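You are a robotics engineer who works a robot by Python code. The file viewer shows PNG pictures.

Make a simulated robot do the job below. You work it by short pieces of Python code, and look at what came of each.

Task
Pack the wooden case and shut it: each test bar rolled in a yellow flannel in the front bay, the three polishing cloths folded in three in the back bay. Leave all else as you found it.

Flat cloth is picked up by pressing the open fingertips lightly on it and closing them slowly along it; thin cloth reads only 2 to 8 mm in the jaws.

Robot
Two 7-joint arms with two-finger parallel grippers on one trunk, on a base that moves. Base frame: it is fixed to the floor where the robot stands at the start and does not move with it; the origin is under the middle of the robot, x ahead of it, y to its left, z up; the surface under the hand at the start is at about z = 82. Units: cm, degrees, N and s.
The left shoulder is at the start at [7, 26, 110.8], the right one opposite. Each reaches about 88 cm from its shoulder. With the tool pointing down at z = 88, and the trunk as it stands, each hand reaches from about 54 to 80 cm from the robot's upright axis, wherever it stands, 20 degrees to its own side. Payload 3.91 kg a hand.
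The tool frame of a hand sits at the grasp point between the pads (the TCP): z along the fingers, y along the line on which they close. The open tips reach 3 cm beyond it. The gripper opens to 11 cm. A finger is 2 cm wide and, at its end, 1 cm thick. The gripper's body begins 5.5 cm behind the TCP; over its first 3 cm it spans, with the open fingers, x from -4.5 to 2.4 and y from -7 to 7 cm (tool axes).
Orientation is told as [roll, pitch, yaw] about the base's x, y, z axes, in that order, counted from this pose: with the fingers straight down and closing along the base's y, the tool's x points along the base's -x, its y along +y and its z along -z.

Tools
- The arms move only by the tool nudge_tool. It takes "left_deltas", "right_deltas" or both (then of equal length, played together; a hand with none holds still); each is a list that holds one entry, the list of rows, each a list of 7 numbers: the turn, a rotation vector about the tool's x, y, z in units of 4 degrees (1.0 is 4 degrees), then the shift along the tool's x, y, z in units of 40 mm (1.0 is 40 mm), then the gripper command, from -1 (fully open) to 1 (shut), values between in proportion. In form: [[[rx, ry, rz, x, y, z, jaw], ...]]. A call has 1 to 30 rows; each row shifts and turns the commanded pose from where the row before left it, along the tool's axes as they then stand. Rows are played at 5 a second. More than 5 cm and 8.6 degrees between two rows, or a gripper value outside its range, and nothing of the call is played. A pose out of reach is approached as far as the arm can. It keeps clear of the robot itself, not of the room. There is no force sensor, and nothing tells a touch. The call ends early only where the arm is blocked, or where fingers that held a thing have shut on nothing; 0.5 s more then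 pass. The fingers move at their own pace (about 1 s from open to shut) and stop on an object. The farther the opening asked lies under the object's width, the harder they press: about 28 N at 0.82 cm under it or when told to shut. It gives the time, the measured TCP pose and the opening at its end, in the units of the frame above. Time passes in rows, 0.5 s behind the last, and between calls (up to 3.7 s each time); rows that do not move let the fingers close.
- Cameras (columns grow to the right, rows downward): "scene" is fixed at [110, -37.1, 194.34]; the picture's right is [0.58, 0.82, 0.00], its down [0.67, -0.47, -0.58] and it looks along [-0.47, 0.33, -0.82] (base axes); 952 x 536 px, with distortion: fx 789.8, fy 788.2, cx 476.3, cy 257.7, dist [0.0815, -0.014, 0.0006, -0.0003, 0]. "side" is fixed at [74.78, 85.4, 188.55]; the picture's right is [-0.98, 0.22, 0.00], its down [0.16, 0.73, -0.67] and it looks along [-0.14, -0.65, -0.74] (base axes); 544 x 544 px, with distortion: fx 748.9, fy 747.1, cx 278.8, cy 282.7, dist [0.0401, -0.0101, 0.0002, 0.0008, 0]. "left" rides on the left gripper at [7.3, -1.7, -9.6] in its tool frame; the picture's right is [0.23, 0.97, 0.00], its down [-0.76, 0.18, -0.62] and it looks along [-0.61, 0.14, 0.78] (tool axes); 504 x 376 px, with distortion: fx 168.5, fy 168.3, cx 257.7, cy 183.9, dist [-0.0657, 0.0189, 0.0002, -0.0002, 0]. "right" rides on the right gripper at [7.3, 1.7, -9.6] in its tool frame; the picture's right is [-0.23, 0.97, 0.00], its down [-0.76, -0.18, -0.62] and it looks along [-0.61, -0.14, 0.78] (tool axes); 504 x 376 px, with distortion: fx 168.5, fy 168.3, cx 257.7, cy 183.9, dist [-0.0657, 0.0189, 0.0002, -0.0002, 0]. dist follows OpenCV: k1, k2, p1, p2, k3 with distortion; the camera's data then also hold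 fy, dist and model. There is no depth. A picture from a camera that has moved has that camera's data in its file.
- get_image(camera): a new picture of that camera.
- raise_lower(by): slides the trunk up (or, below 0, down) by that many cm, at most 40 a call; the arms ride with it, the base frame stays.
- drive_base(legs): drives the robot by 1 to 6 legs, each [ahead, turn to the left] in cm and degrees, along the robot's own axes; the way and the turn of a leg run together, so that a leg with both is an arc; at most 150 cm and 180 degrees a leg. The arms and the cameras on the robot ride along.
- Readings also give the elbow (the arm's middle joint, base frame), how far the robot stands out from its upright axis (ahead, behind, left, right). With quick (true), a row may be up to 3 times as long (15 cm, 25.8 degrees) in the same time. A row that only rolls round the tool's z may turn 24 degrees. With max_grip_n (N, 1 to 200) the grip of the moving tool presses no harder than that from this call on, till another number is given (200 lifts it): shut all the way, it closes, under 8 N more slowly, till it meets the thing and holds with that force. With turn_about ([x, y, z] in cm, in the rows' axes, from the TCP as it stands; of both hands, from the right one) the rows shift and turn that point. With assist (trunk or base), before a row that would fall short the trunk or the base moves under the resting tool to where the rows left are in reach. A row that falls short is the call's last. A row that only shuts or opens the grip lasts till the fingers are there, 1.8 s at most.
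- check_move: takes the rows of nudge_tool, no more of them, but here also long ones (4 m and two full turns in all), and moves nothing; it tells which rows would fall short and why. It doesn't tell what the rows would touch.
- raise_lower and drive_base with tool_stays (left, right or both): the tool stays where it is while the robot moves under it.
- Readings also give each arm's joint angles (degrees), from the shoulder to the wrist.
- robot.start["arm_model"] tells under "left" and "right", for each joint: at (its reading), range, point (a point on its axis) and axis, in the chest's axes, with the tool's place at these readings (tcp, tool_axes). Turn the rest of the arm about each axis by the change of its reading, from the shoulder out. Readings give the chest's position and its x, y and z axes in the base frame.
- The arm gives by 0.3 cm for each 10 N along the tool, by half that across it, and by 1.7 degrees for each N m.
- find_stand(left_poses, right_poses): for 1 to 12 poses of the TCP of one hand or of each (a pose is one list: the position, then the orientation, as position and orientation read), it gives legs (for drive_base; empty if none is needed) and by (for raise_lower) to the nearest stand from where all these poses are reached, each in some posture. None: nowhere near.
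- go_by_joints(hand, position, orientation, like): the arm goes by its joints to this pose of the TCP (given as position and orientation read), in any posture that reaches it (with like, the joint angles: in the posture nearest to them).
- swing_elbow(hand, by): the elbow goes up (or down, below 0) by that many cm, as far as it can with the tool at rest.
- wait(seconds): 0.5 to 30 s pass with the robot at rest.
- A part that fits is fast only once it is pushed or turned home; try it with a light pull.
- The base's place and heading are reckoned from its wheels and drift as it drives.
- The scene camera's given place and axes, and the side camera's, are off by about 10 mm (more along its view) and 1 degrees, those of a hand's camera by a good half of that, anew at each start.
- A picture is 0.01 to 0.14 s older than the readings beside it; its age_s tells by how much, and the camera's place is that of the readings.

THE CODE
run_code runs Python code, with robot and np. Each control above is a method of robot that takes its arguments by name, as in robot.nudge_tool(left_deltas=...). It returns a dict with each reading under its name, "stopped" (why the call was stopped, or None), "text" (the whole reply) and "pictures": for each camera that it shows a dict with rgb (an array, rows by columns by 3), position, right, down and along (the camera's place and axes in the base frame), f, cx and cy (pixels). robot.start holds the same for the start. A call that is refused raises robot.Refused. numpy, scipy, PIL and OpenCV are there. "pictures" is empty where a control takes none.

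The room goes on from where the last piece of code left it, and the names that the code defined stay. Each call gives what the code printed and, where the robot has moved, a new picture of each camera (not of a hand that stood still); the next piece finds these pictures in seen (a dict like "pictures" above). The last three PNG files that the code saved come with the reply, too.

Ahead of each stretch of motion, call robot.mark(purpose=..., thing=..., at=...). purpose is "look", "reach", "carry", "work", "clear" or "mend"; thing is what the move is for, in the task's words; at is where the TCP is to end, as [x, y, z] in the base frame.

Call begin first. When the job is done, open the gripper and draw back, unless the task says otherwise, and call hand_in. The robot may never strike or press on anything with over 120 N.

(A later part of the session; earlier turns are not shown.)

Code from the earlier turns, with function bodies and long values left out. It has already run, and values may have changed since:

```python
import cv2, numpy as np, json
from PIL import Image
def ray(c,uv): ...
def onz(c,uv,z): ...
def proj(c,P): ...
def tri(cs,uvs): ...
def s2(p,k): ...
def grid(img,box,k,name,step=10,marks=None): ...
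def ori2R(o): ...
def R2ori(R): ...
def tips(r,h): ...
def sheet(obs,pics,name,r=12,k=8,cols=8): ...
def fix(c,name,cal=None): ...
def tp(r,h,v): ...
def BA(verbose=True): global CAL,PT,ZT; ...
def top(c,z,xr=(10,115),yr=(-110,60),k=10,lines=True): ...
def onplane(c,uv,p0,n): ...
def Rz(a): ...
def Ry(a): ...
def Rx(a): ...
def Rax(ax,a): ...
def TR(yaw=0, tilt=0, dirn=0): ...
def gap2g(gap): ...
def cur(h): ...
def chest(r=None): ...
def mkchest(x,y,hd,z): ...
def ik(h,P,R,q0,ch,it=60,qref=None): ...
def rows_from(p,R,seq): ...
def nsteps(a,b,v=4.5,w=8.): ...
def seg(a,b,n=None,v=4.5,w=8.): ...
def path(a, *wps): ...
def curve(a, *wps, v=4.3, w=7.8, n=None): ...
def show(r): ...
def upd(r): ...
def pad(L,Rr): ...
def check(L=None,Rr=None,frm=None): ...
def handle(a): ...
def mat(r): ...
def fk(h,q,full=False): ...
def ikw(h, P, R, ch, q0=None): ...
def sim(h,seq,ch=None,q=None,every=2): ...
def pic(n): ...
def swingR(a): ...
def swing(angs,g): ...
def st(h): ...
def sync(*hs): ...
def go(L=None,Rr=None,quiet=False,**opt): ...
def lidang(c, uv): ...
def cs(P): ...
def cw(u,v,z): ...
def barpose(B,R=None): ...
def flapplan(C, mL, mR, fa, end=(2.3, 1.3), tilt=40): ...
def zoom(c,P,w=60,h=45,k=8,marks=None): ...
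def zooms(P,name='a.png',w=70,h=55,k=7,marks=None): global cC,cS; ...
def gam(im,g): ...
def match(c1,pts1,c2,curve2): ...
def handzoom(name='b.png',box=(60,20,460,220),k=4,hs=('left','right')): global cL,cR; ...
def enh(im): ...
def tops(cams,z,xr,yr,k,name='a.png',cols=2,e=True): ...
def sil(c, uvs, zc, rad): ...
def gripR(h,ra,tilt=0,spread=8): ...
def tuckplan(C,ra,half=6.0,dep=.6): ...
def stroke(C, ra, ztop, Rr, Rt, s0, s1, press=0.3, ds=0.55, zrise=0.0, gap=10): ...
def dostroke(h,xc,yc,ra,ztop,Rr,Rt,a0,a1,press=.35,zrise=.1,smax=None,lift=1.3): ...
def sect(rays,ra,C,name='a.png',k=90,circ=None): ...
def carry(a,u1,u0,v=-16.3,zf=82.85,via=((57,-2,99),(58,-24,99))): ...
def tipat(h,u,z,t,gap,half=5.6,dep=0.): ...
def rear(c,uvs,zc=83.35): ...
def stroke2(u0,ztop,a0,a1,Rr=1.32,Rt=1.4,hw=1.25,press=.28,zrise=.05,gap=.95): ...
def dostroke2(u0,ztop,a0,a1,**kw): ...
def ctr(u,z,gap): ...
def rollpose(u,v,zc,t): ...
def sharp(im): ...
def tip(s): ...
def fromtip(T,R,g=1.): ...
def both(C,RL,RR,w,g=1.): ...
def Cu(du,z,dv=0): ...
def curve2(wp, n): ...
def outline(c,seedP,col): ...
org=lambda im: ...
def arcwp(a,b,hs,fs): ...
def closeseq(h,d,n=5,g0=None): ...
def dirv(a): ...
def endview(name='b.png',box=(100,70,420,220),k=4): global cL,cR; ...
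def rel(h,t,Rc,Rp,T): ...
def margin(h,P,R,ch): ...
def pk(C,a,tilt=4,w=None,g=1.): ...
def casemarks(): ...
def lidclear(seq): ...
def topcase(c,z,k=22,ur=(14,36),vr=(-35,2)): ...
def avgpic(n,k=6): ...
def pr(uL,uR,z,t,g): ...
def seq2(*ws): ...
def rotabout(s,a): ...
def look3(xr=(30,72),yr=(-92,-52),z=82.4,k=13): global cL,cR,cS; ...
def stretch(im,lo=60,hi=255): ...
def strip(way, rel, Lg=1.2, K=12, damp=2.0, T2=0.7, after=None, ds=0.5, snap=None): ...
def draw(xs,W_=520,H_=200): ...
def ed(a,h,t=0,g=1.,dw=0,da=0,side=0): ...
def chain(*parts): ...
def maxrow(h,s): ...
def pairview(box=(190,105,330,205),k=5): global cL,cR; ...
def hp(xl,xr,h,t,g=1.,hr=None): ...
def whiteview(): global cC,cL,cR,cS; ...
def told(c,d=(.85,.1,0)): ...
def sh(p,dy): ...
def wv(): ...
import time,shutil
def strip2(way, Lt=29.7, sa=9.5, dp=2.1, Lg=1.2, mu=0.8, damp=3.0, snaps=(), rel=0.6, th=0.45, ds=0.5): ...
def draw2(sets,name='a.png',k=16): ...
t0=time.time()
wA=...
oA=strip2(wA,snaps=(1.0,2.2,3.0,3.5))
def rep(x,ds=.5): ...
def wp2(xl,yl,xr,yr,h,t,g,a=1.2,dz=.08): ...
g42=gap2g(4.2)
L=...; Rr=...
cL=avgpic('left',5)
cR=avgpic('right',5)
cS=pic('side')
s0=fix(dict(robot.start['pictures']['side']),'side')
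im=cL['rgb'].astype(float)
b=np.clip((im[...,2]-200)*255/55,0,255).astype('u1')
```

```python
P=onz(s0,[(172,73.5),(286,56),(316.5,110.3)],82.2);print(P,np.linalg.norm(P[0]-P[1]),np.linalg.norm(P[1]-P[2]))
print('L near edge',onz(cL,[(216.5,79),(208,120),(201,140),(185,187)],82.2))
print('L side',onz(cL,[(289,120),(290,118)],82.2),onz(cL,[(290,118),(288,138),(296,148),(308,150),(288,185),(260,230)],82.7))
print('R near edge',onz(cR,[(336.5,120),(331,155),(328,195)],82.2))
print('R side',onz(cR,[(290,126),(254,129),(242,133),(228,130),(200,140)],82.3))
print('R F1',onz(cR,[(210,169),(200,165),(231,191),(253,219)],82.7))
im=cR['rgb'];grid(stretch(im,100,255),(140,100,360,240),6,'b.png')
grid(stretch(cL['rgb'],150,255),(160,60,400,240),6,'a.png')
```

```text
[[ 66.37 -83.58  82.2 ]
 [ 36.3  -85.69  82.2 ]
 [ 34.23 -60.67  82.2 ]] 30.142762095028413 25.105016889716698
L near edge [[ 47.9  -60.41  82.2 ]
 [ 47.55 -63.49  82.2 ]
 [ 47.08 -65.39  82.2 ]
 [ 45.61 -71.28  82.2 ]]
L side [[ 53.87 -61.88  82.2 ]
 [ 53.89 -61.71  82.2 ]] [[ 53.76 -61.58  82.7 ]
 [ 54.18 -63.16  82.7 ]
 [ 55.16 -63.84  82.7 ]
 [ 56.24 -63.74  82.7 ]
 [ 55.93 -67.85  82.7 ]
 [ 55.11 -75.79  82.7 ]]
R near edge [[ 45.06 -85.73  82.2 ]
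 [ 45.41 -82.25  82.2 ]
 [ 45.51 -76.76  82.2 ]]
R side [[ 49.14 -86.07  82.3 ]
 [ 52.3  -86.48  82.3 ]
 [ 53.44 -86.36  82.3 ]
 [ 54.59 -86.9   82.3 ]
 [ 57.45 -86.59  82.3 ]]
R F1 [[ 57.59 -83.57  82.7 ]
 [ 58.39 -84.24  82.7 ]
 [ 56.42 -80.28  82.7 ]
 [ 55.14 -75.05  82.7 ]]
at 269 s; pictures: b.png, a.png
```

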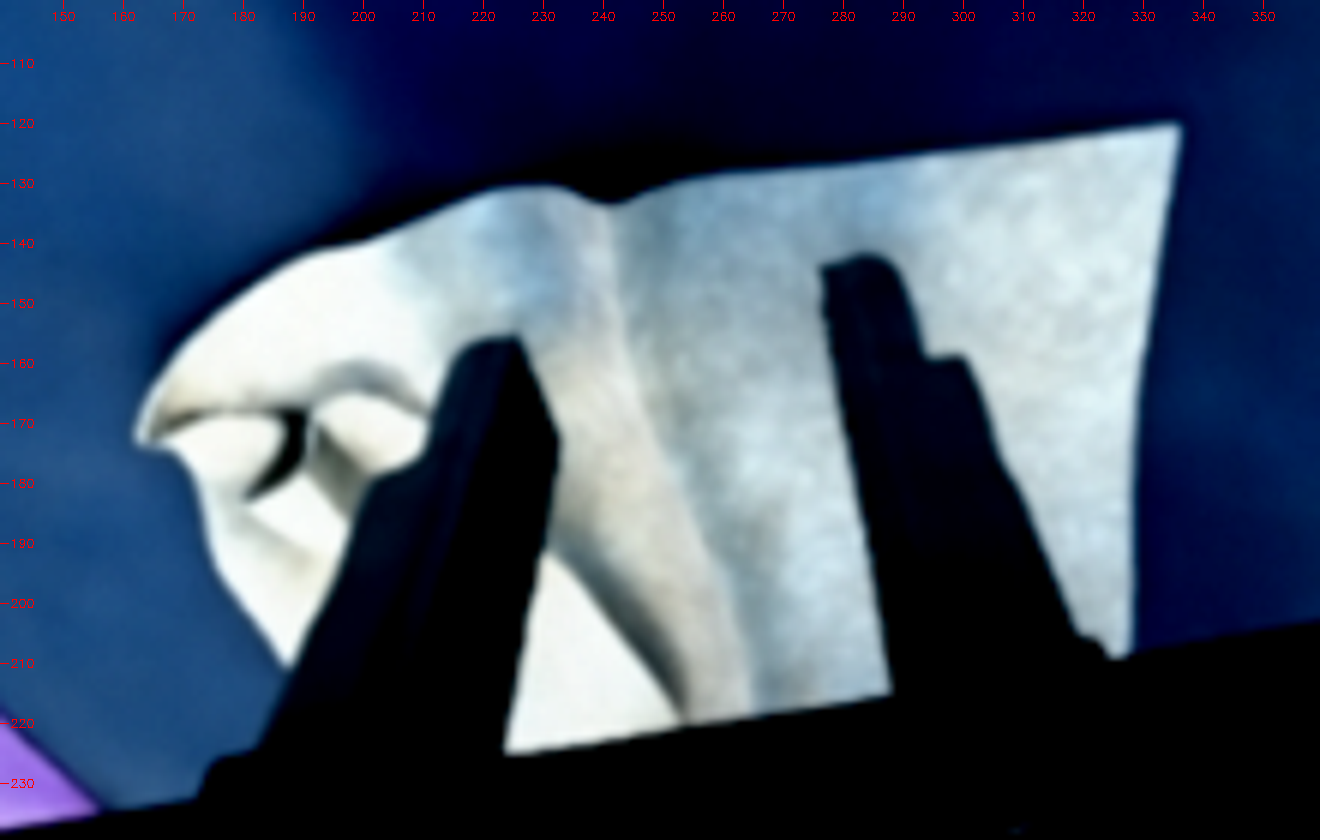

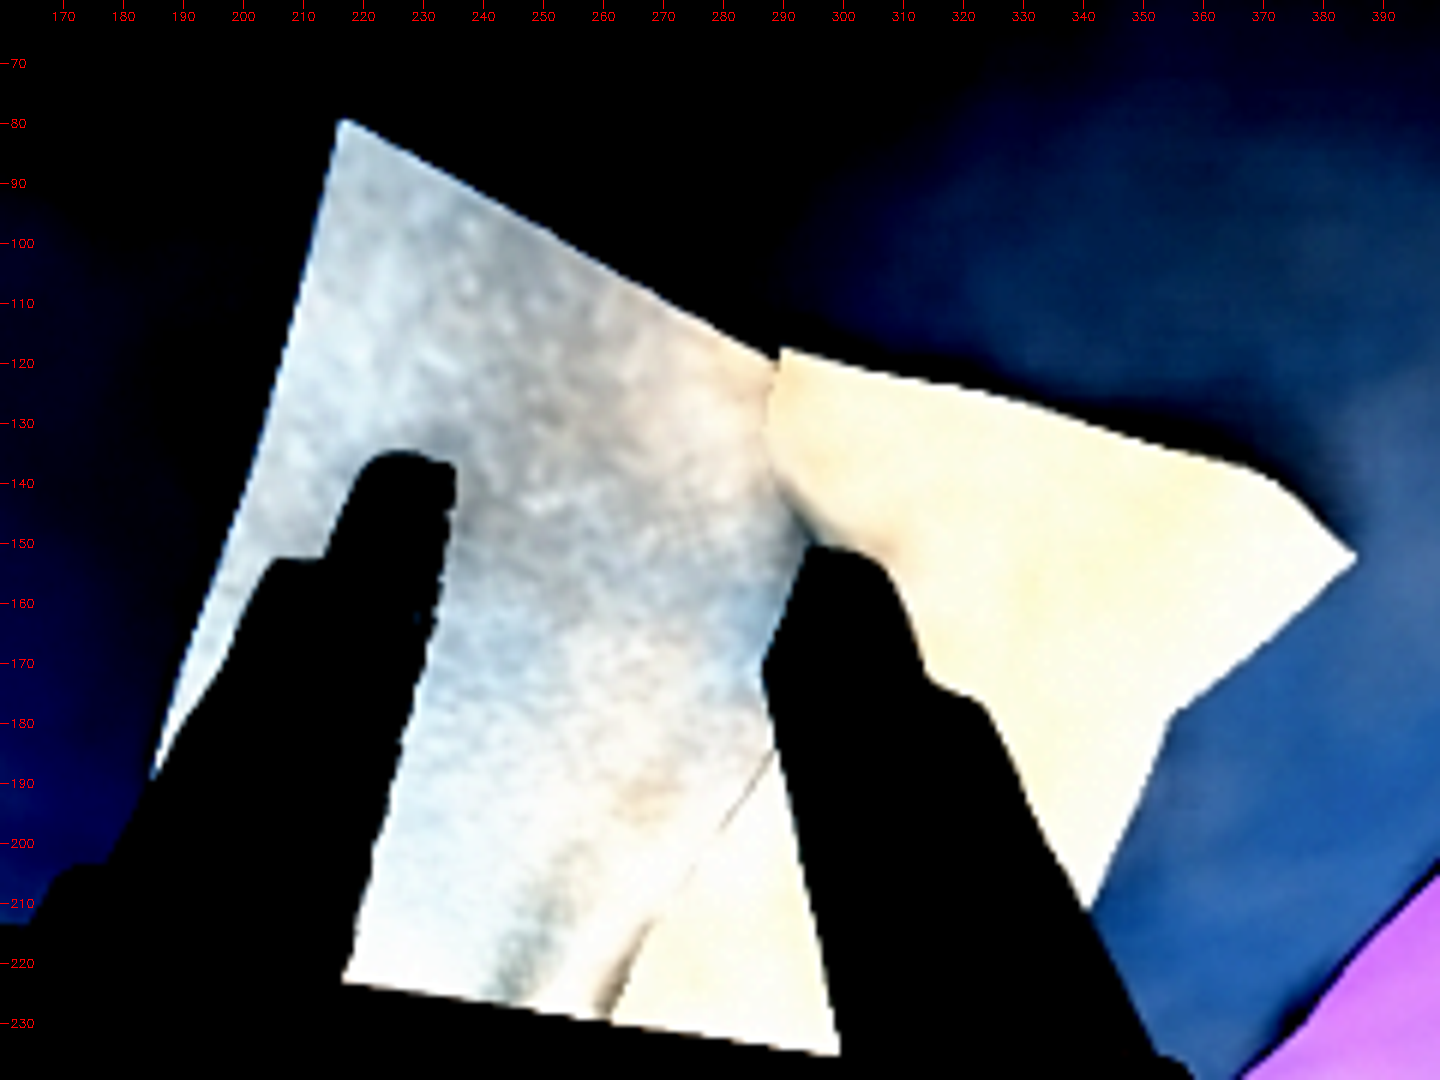

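```python
def two(pl,al,pr,ar,h,g,t=0,dz=.1):
    return fromtip([*pl,82+h],TR(al-90,t,al),g),fromtip([*pr,82+h+dz],TR(ar+90,t,ar),g)
pl=np.array([50.5,-64.0]);pr=np.array([48.55,-83.0])
L,Rr=chain(([two(pl+[.3,0],-7,pr+[.8,-.3],-4,1.3,g42),two(pl,-10,pr,-5,.5,g42),two(pl,-10,pr,-5,-.15,g42)],5),([two(pl,-10,pr,-5,-.15,g42)],1))
print(maxrow('left',L),maxrow('right',Rr))
robot.mark(purpose='mend',thing='white polishing cloth',at=[50.5,-64,84.85])
r=go(L,Rr,quiet=True)
handzoom('a.png',box=(140,60,380,200),k=5)
r=go(closeseq('left',dirv(-10)*1.0,7),closeseq('right',dirv(-5)*1.0,7))
handzoom('b.png',box=(140,60,380,200),k=5)
```

```text
(np.float64(2.7), np.float64(1.0)) (np.float64(1.5), np.float64(1.2))
left miss [ 0.01 -0.05  0.28] 0.0 gap 4.11
right miss [-0.02 -0.03  0.26] 0.3 gap 4.03
left [51.19, -64.21, 85.13] [-0.4, -0.1, -100.3] gap 0.23 q [82.1, 2.1, -120.6, 90.1, -59.0, -7.5, 90.5] elb [54.9, -44.6, 123.9]
right [49.25, -83.03, 85.21] [0.3, 0.2, 85.0] gap 0.23 q [77.4, 17.4, -110.7, 92.6, -66.3, -12.8, 66.9] elb [40.3, -102.1, 121.6]
t 272.1 base [6.12, -58.91, -12.8] chest [5.96, -58.87, 130.74] stopped None
left miss [-0.29 -0.04  0.28] 0.5 gap 0.23
right miss [-0.3   0.06  0.26] 0.4 gap 0.23
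at 272 s; pictures: scene, right, left, side, a.png, b.png
```

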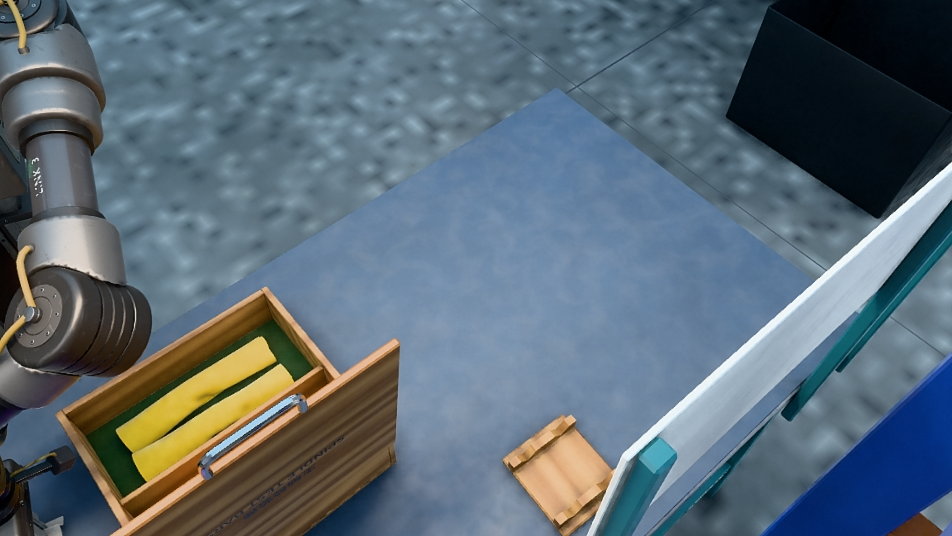

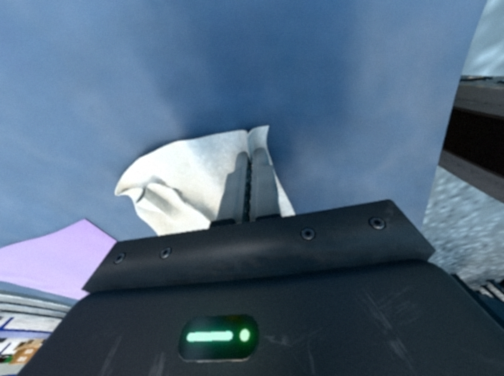

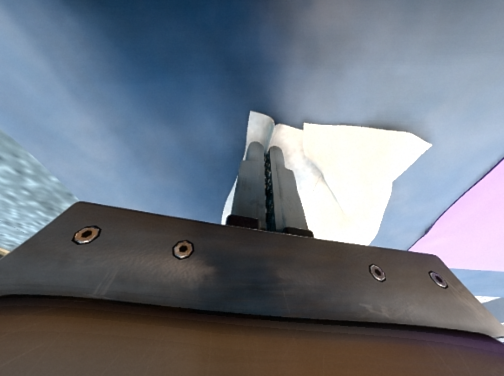

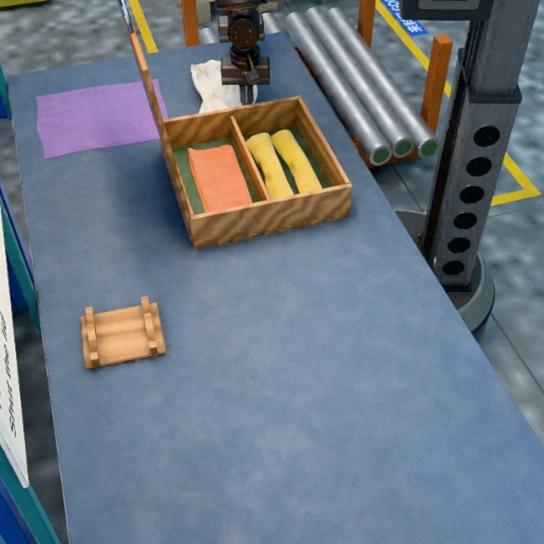

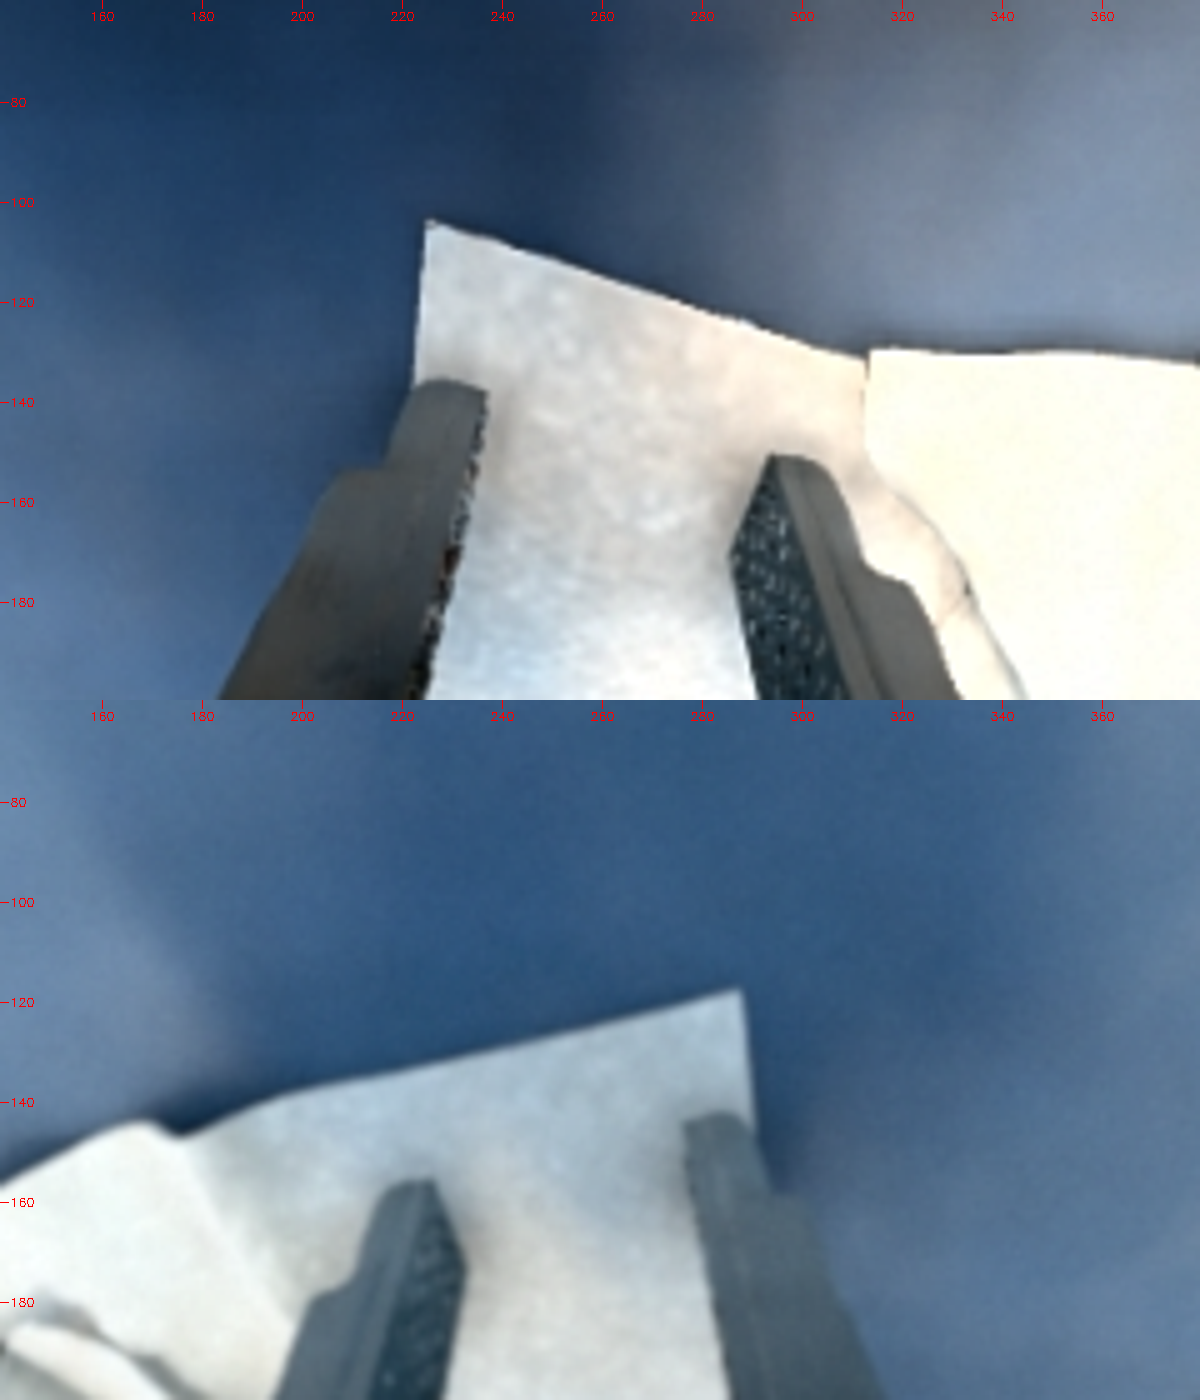

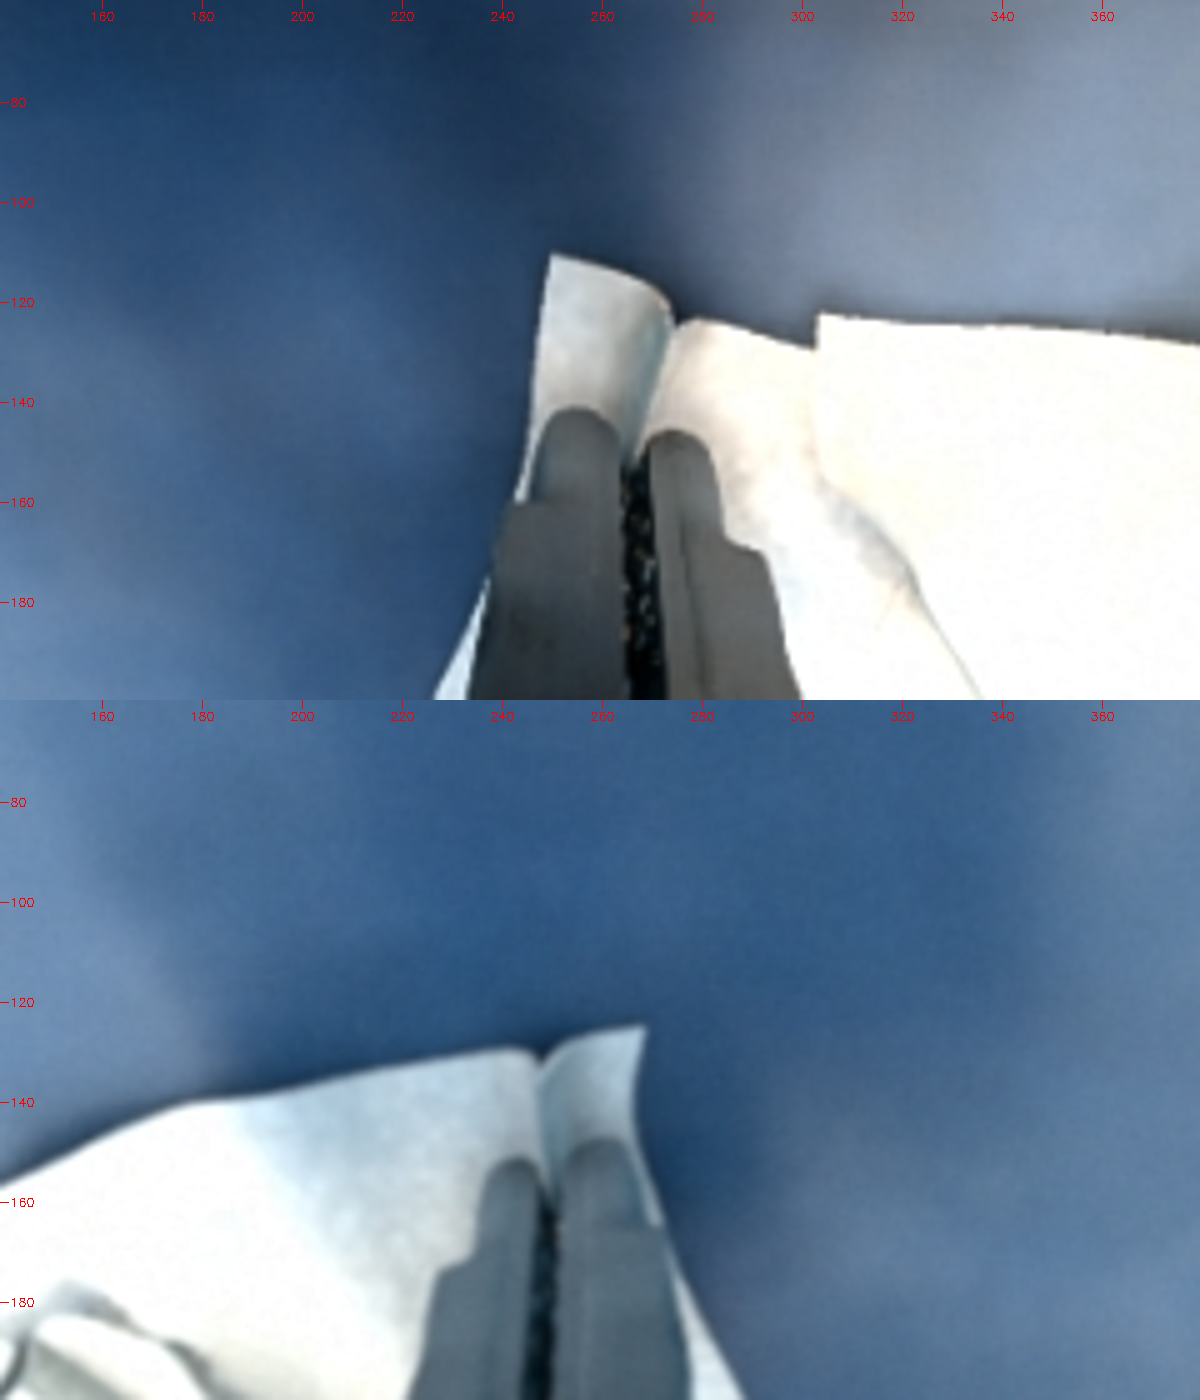

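```python
Wq=19.1
def pq(x,y,h,a=0,t=0,g=1.,w=None): return pk([x,y,82+h],a,t,w or Wq,g)
print(tip(st('left')),tip(st('right')),np.linalg.norm(tip(st('left'))-tip(st('right'))))
L,Rr=curve2([pq(51,-73.6,2.5,-5.8),pq(55,-73.8,11,-4),pq(61,-74,21,-2),pq(64,-74,27.5,0)],13)
print(maxrow('left',L),maxrow('right',Rr));check(L,Rr)
q=sim('left',L,every=4);q=sim('right',Rr,every=4)
```

```text
[ 51.48 -64.17  81.85] [ 49.55 -83.09  81.95] 19.012863776692708
(np.float64(3.8), np.float64(2.4)) (np.float64(0.7), np.float64(2.5))
every row is in reach
1 [ 51.9  -64.1   87.23] err 0.0 m 21 [  83    4 -117   92  -63   -7   94] [ 55. -44. 125.]
5 [ 55.6  -64.27  95.86] err 0.0 m 20 [  95    5 -116   94  -64    3   97] [ 56. -43. 133.]
9 [ 60.29 -64.44 103.99] err 0.0 m 20 [ 105    5 -118   88  -64   16   94] [ 55. -43. 139.]
13 [ 64.   -64.45 112.5 ] err 0.0 m 19 [ 115    3 -121   80  -65   30   90] [ 53. -44. 145.]
1 [ 49.97 -83.1   87.24] err 0.0 m 19 [  81   17 -113   94  -65  -10   70] [  41. -102.  124.]
5 [ 54.26 -83.32  95.86] err 0.0 m 20 [  95   14 -117   93  -64    3   70] [  42. -101.  133.]
9 [ 59.46 -83.53 103.99] err 0.0 m 19 [ 105   10 -120   84  -65   17   63] [ 42. -98. 139.]
13 [ 64.   -83.55 112.5 ] err 0.0 m 18 [ 113    3 -125   70  -66   33   53] [ 42. -93. 144.]
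at 272 s; pictures: scene, side
```

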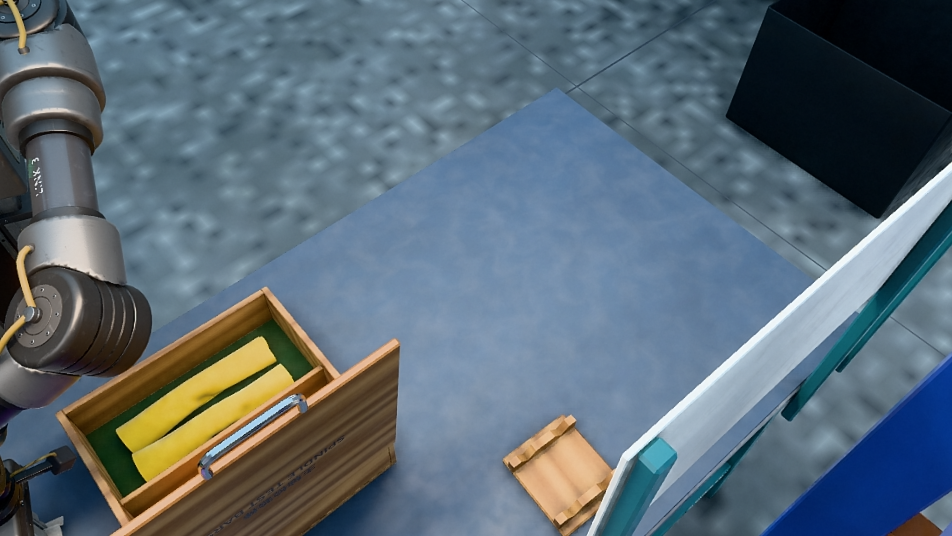

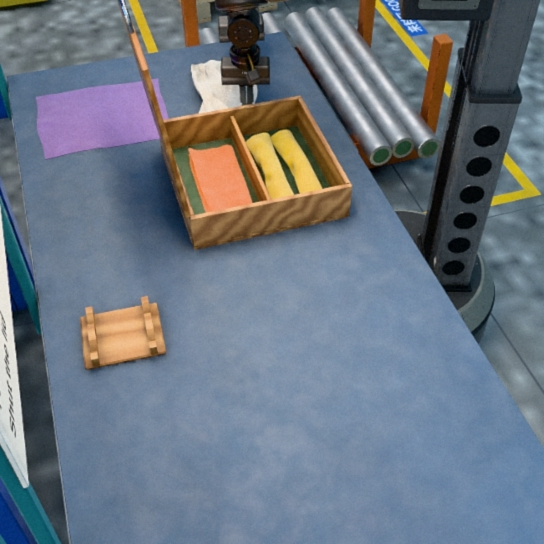

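```python
robot.mark(purpose='mend',thing='white polishing cloth',at=[64,-64.5,112.5])
r=go(L,Rr)
zooms(np.array([63,-72,98.]),w=60,h=60,k=6)
handzoom('b.png',box=(140,80,380,260),k=4)
```

```text
left [64.05, -64.55, 112.53] [0.0, 0.0, -90.1] gap 0.23 q [112.0, 4.2, -114.7, 79.2, -71.5, 25.8, 87.1] elb [53.5, -43.0, 143.8]
right [63.94, -83.56, 112.58] [0.1, -0.1, 89.7] gap 0.23 q [112.2, 4.6, -121.3, 70.0, -69.6, 30.8, 52.3] elb [42.0, -94.1, 143.6]
t 275.3 base [6.12, -58.91, -12.8] chest [6.26, -58.98, 130.79] stopped None
left miss [ 0.05 -0.1   0.03] 0.1 gap 0.23
right miss [-0.06 -0.01  0.08] 0.3 gap 0.23
at 276 s; pictures: scene, right, left, side, a.png, b.png
```

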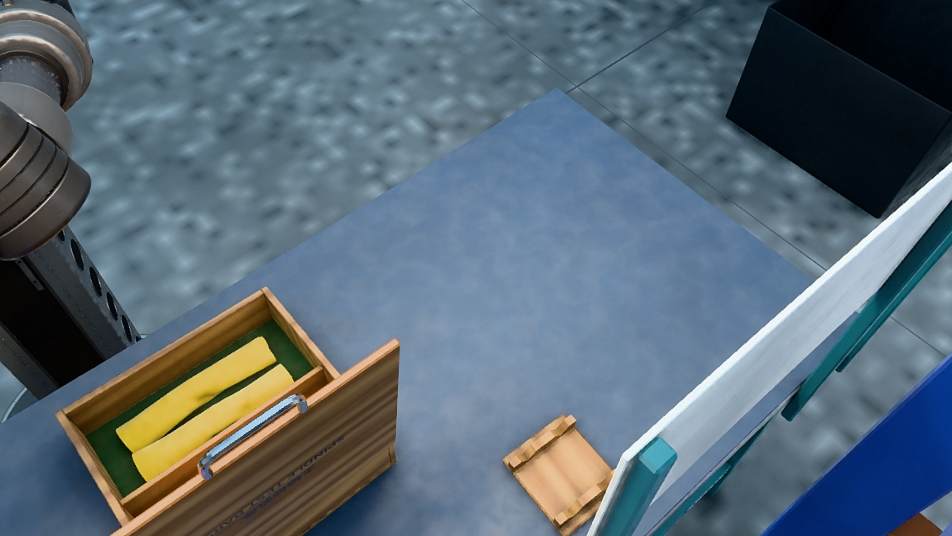

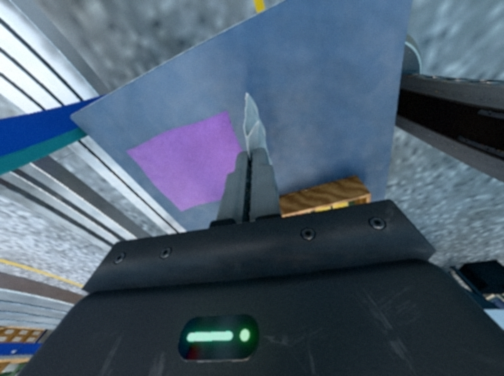

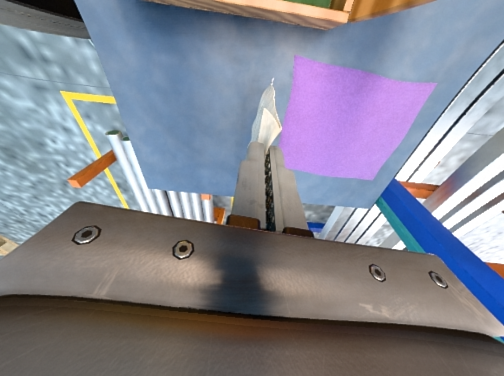

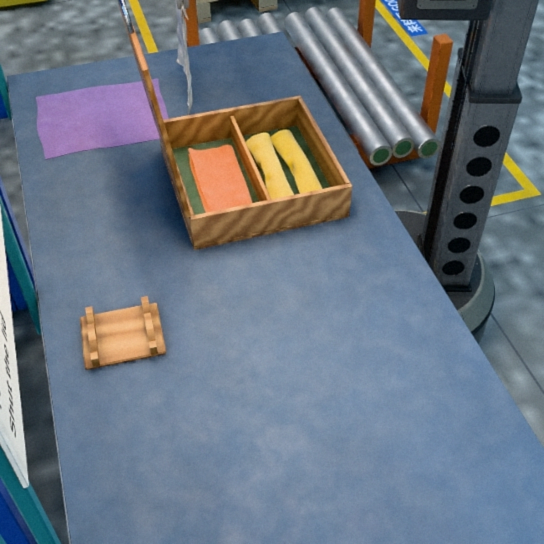

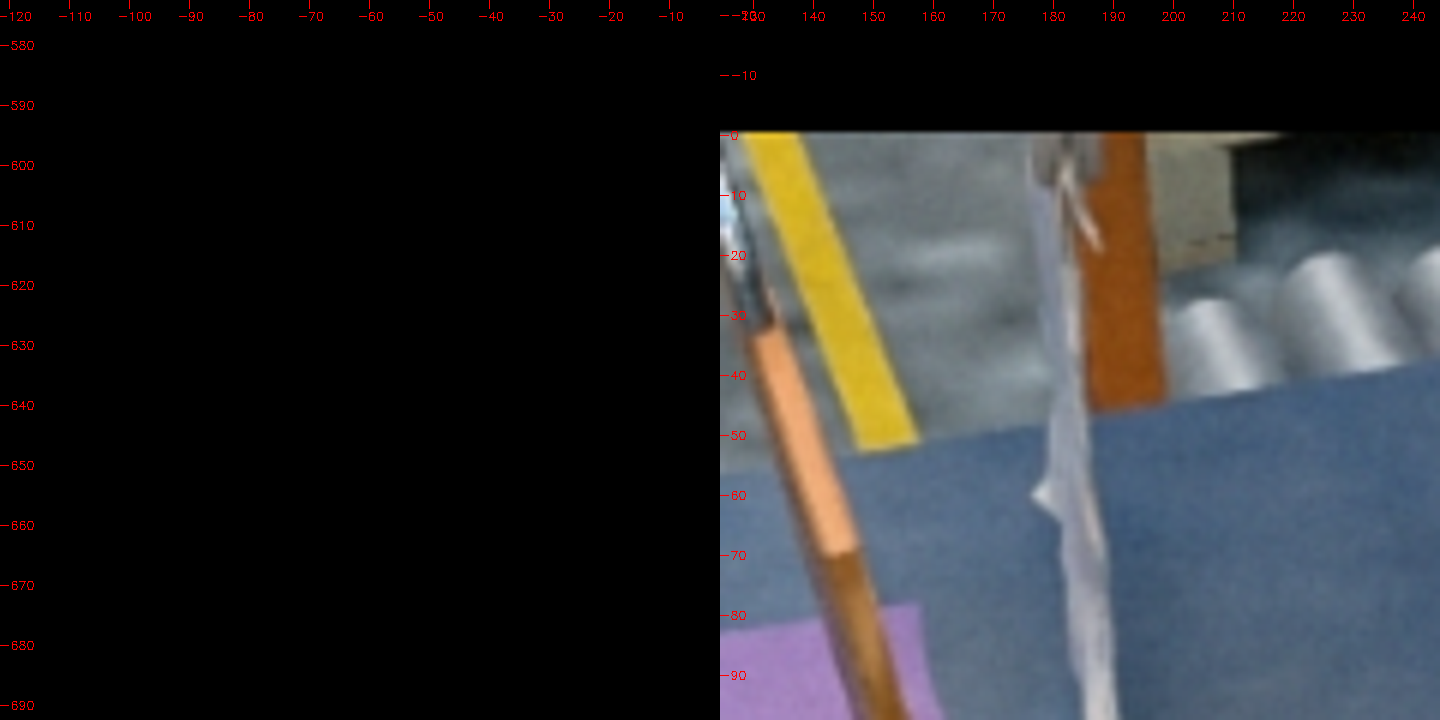

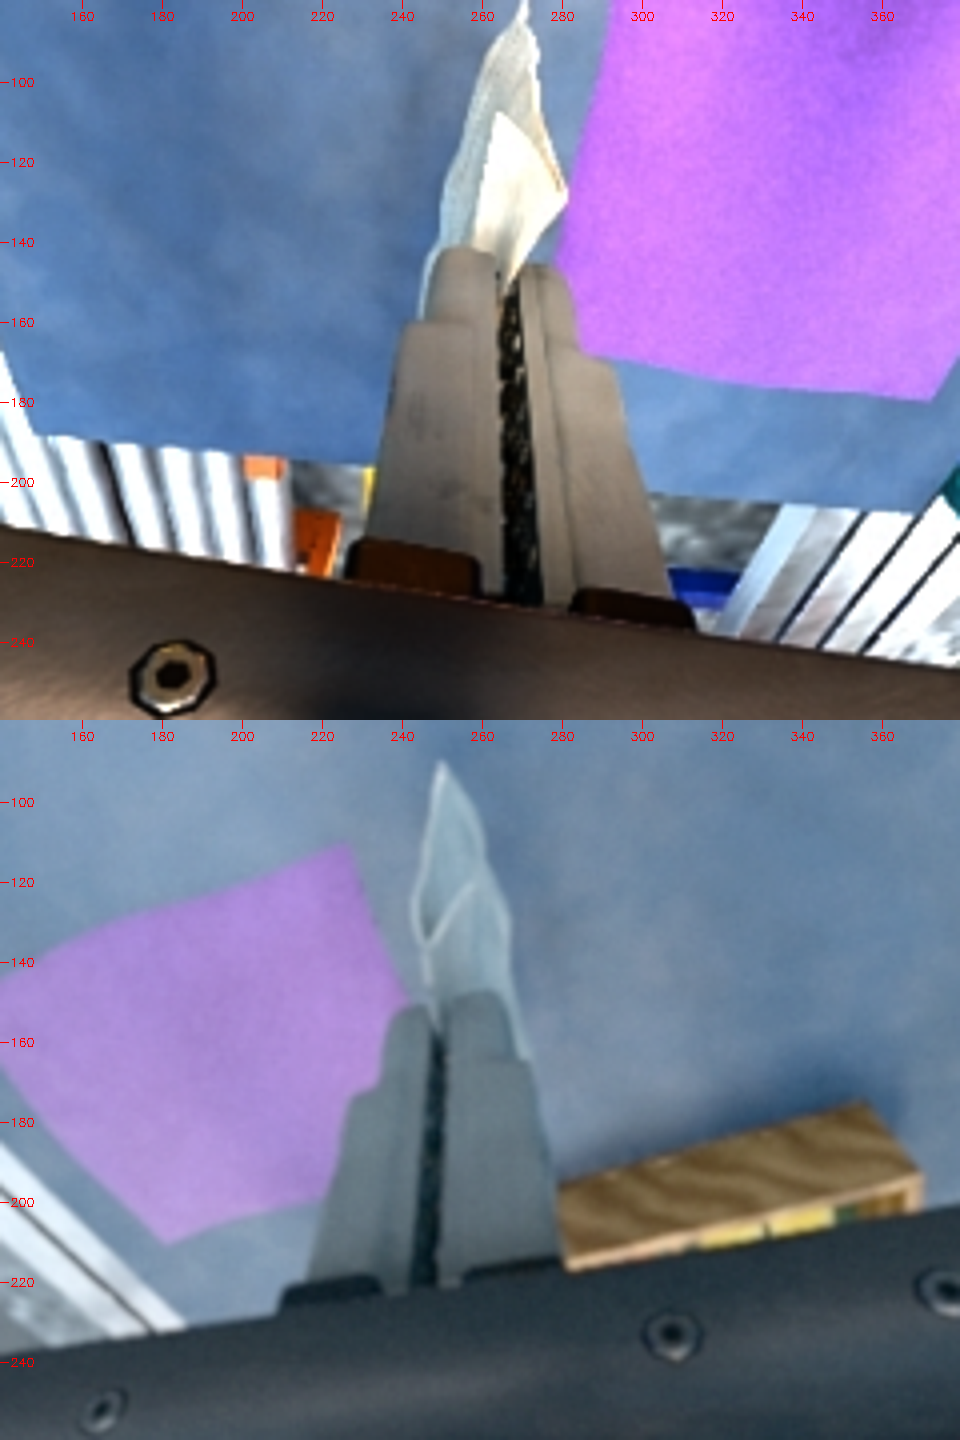

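```python
cLp,cRp=avgpic('left',4),avgpic('right',4)
L,Rr=chain(([pq(66,-74,26.3),pq(65.8,-74,24.6),pq(63,-74,22.1),pq(52,-74,11.6),pq(42.4,-74,2.6),pq(41.0,-74,1.6)],19),
           ([pq(40.9,-74,.5)],2),([pq(39.1,-74,.5,g=g42)],4),
           ([pq(39.3,-74,2.2,g=g42),pq(42,-74,3.0,g=g42,w=19.8),pq(45.2,-74,2.6,g=g42,w=20.3)],5))
print(maxrow('left',L),maxrow('right',Rr));r=check(L,Rr)
if 'every row' in r['text']:
    robot.mark(purpose='mend',thing='white polishing cloth',at=[45.2,-63.9,87.6])
    r=go(L,Rr)
    cL=avgpic('left',5);cR=avgpic('right',5);cS=pic('side')
    tops([told(cS),cL,cR],82.2,(32,70),(-90,-56),15,'a.png',cols=3,e=False)
    Image.fromarray(np.vstack([grid(stretch(cL['rgb'],110),(130,60,400,200),5,None,step=20),grid(stretch(cR['rgb'],100,250),(120,60,390,200),5,None,step=20)])).save('b.png')
```

```text
(np.float64(0.0), np.float64(2.2)) (np.float64(0.0), np.float64(2.2))
every row is in reach
left [45.27, -63.98, 87.62] [0.1, 0.1, -90.1] gap 4.24 q [84.3, 0.3, -120.0, 103.9, -62.0, -12.6, 114.7] elb [54.8, -45.8, 125.5]
right [45.19, -84.12, 87.64] [0.1, -0.2, 90.1] gap 4.19 q [87.3, 18.2, -124.5, 107.1, -56.4, -12.2, 73.1] elb [40.9, -103.1, 127.4]
t 284.1 base [6.12, -58.91, -12.8] chest [6.17, -58.96, 130.85] stopped None
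left miss [ 0.07 -0.13  0.02] 0.2 gap 4.24
right miss [-0.01  0.03  0.04] 0.2 gap 4.19
at 284 s; pictures: scene, right, left, side, a.png, b.png
```

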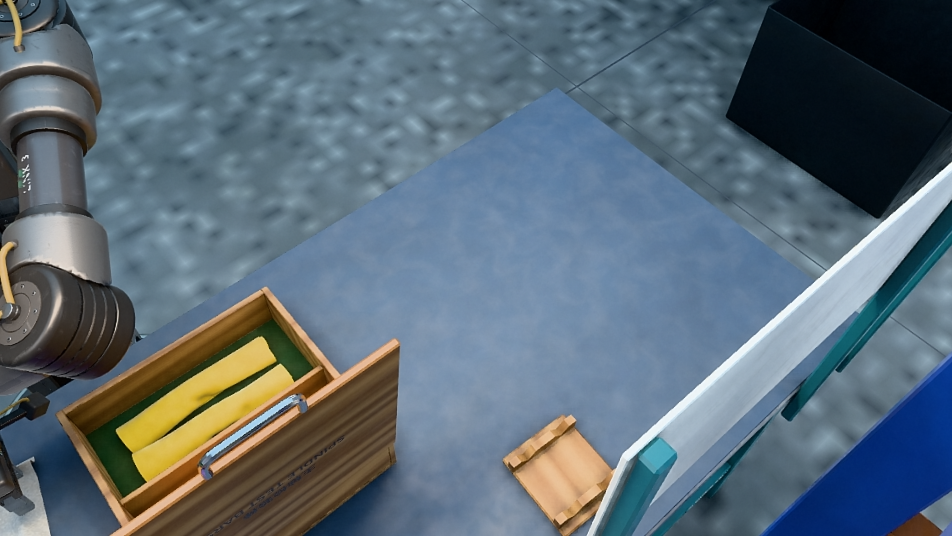

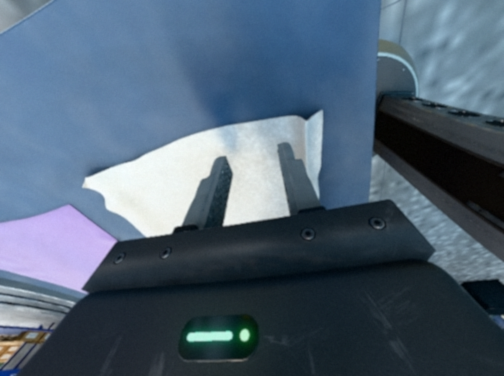

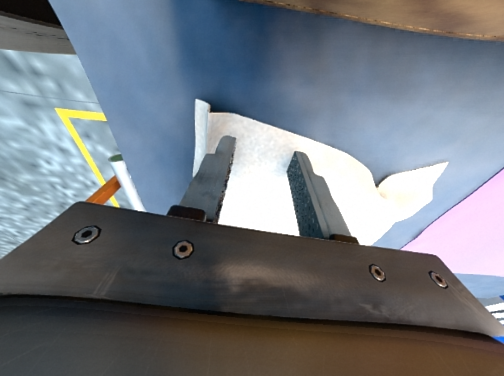

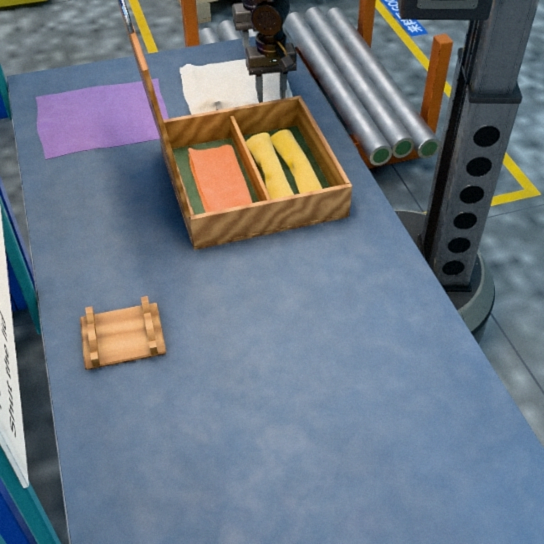

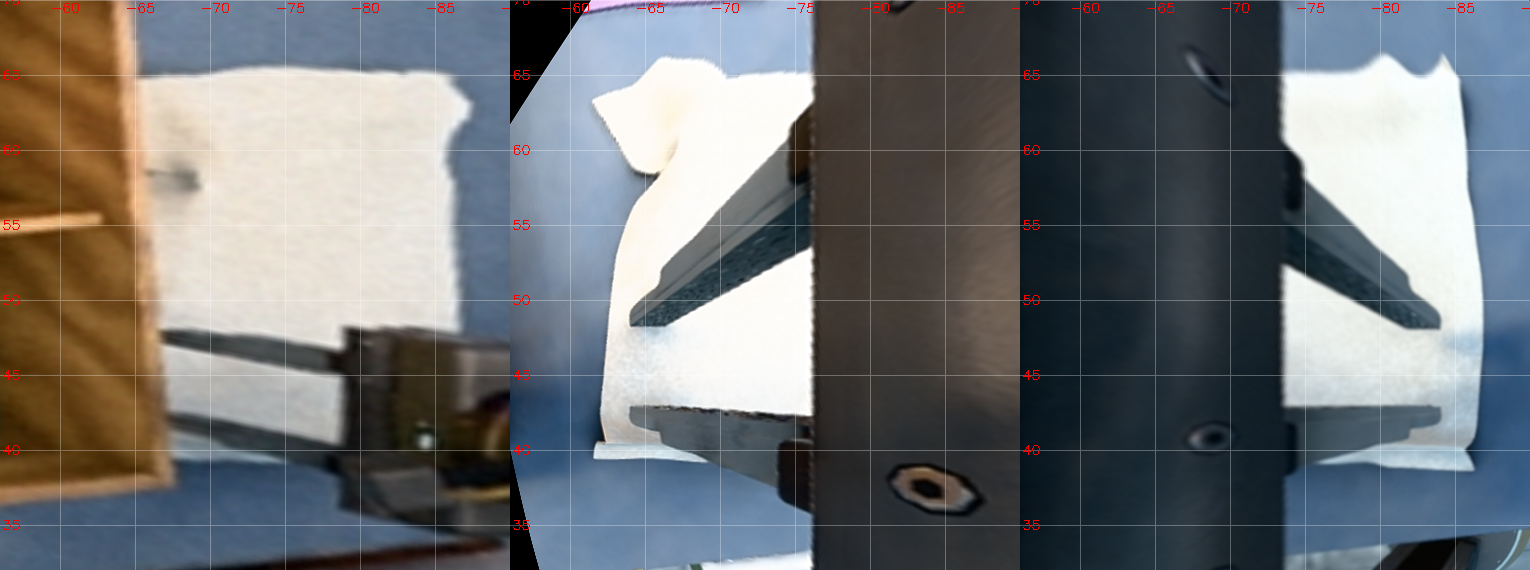

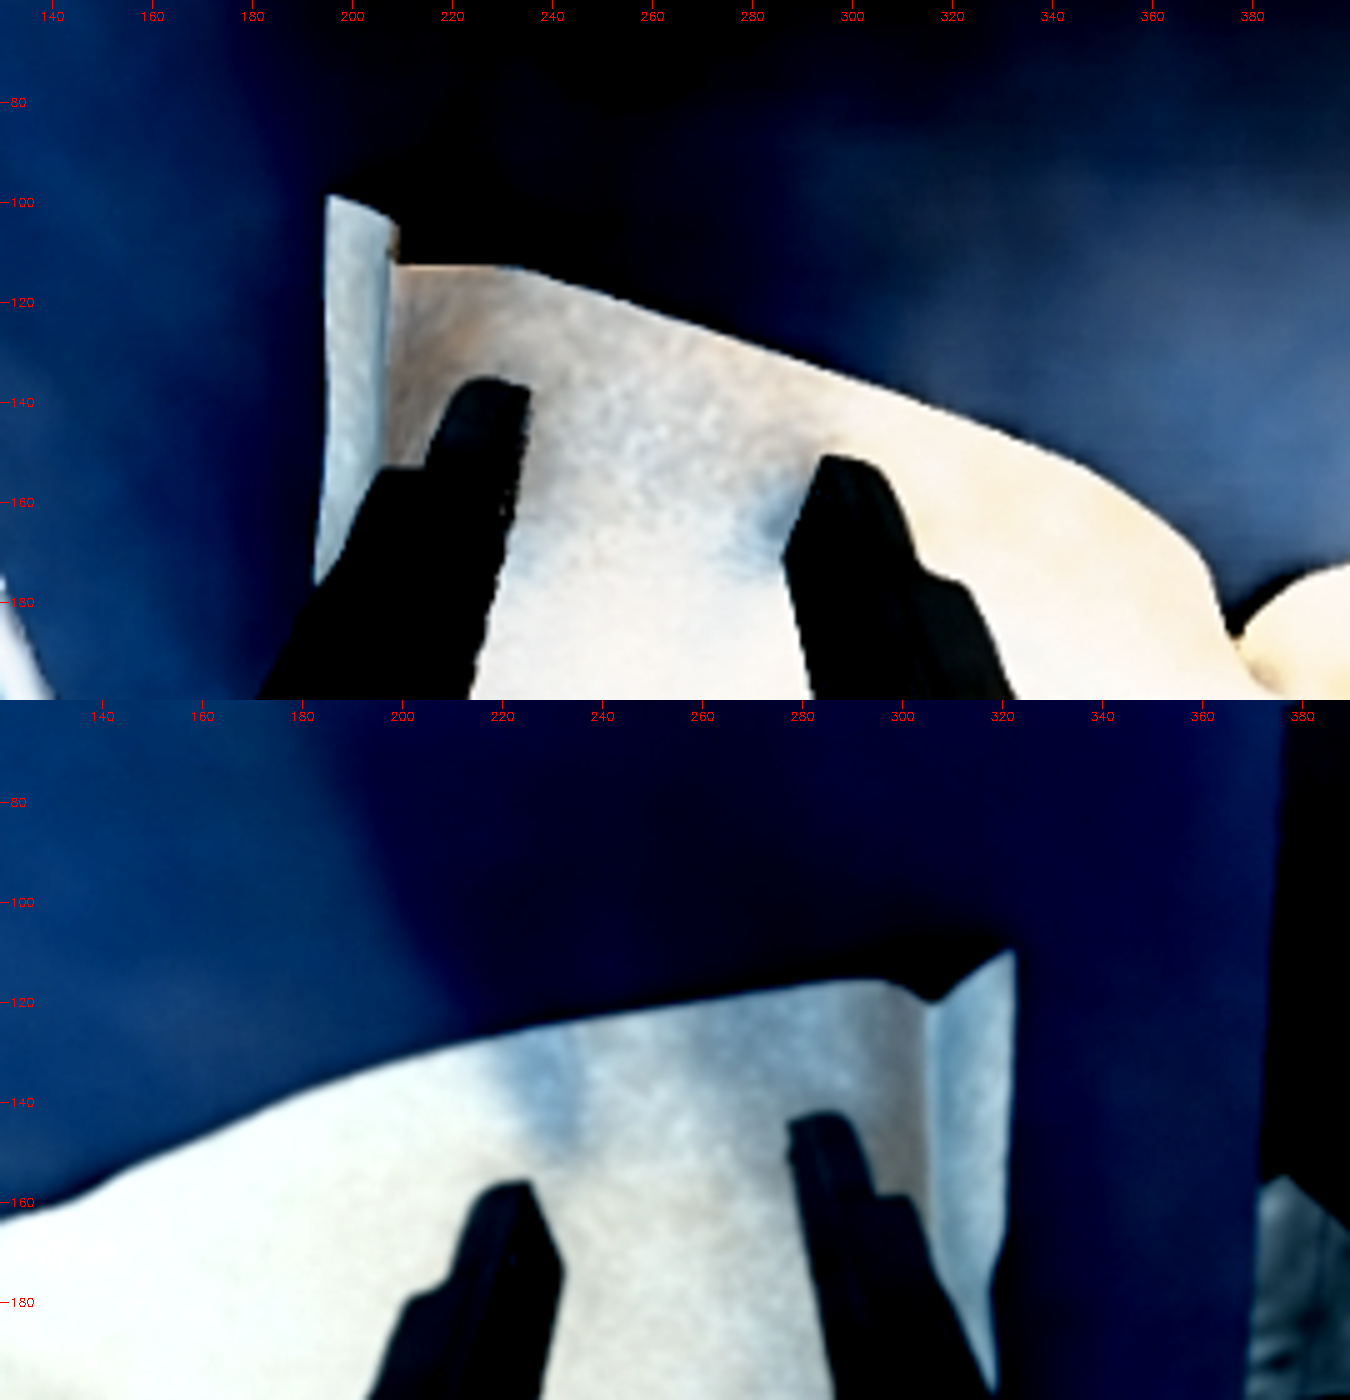

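```python
cS=avgpic('side',8)
Image.fromarray(np.vstack([np.hstack([grid(gam(cL['rgb'],2.2),(340,140,470,250),6,None),grid(gam(cR['rgb'],1.8),(70,140,200,250),6,None)]),np.hstack([grid(gam(cS['rgb'],1.8),(170,50,300,125),6,None),grid(cLp['rgb'],(210,60,340,135),6,None)])])).save('a.png')
print(onz(cL,[(195,98.5),(208,104),(209,112),(233,113),(290,131),(350,154)],82.2))
print(onz(cR,[(322,109),(306,120),(295,115),(230,124),(180,138)],82.2))
```

```text
[[ 39.45 -61.55  82.2 ]
 [ 40.45 -61.74  82.2 ]
 [ 40.56 -62.33  82.2 ]
 [ 42.43 -61.99  82.2 ]
 [ 47.28 -62.36  82.2 ]
 [ 53.4  -63.08  82.2 ]]
[[ 38.68 -86.29  82.2 ]
 [ 40.06 -85.65  82.2 ]
 [ 40.95 -86.29  82.2 ]
 [ 46.59 -86.84  82.2 ]
 [ 51.56 -86.74  82.2 ]]
at 284 s; pictures: a.png
```

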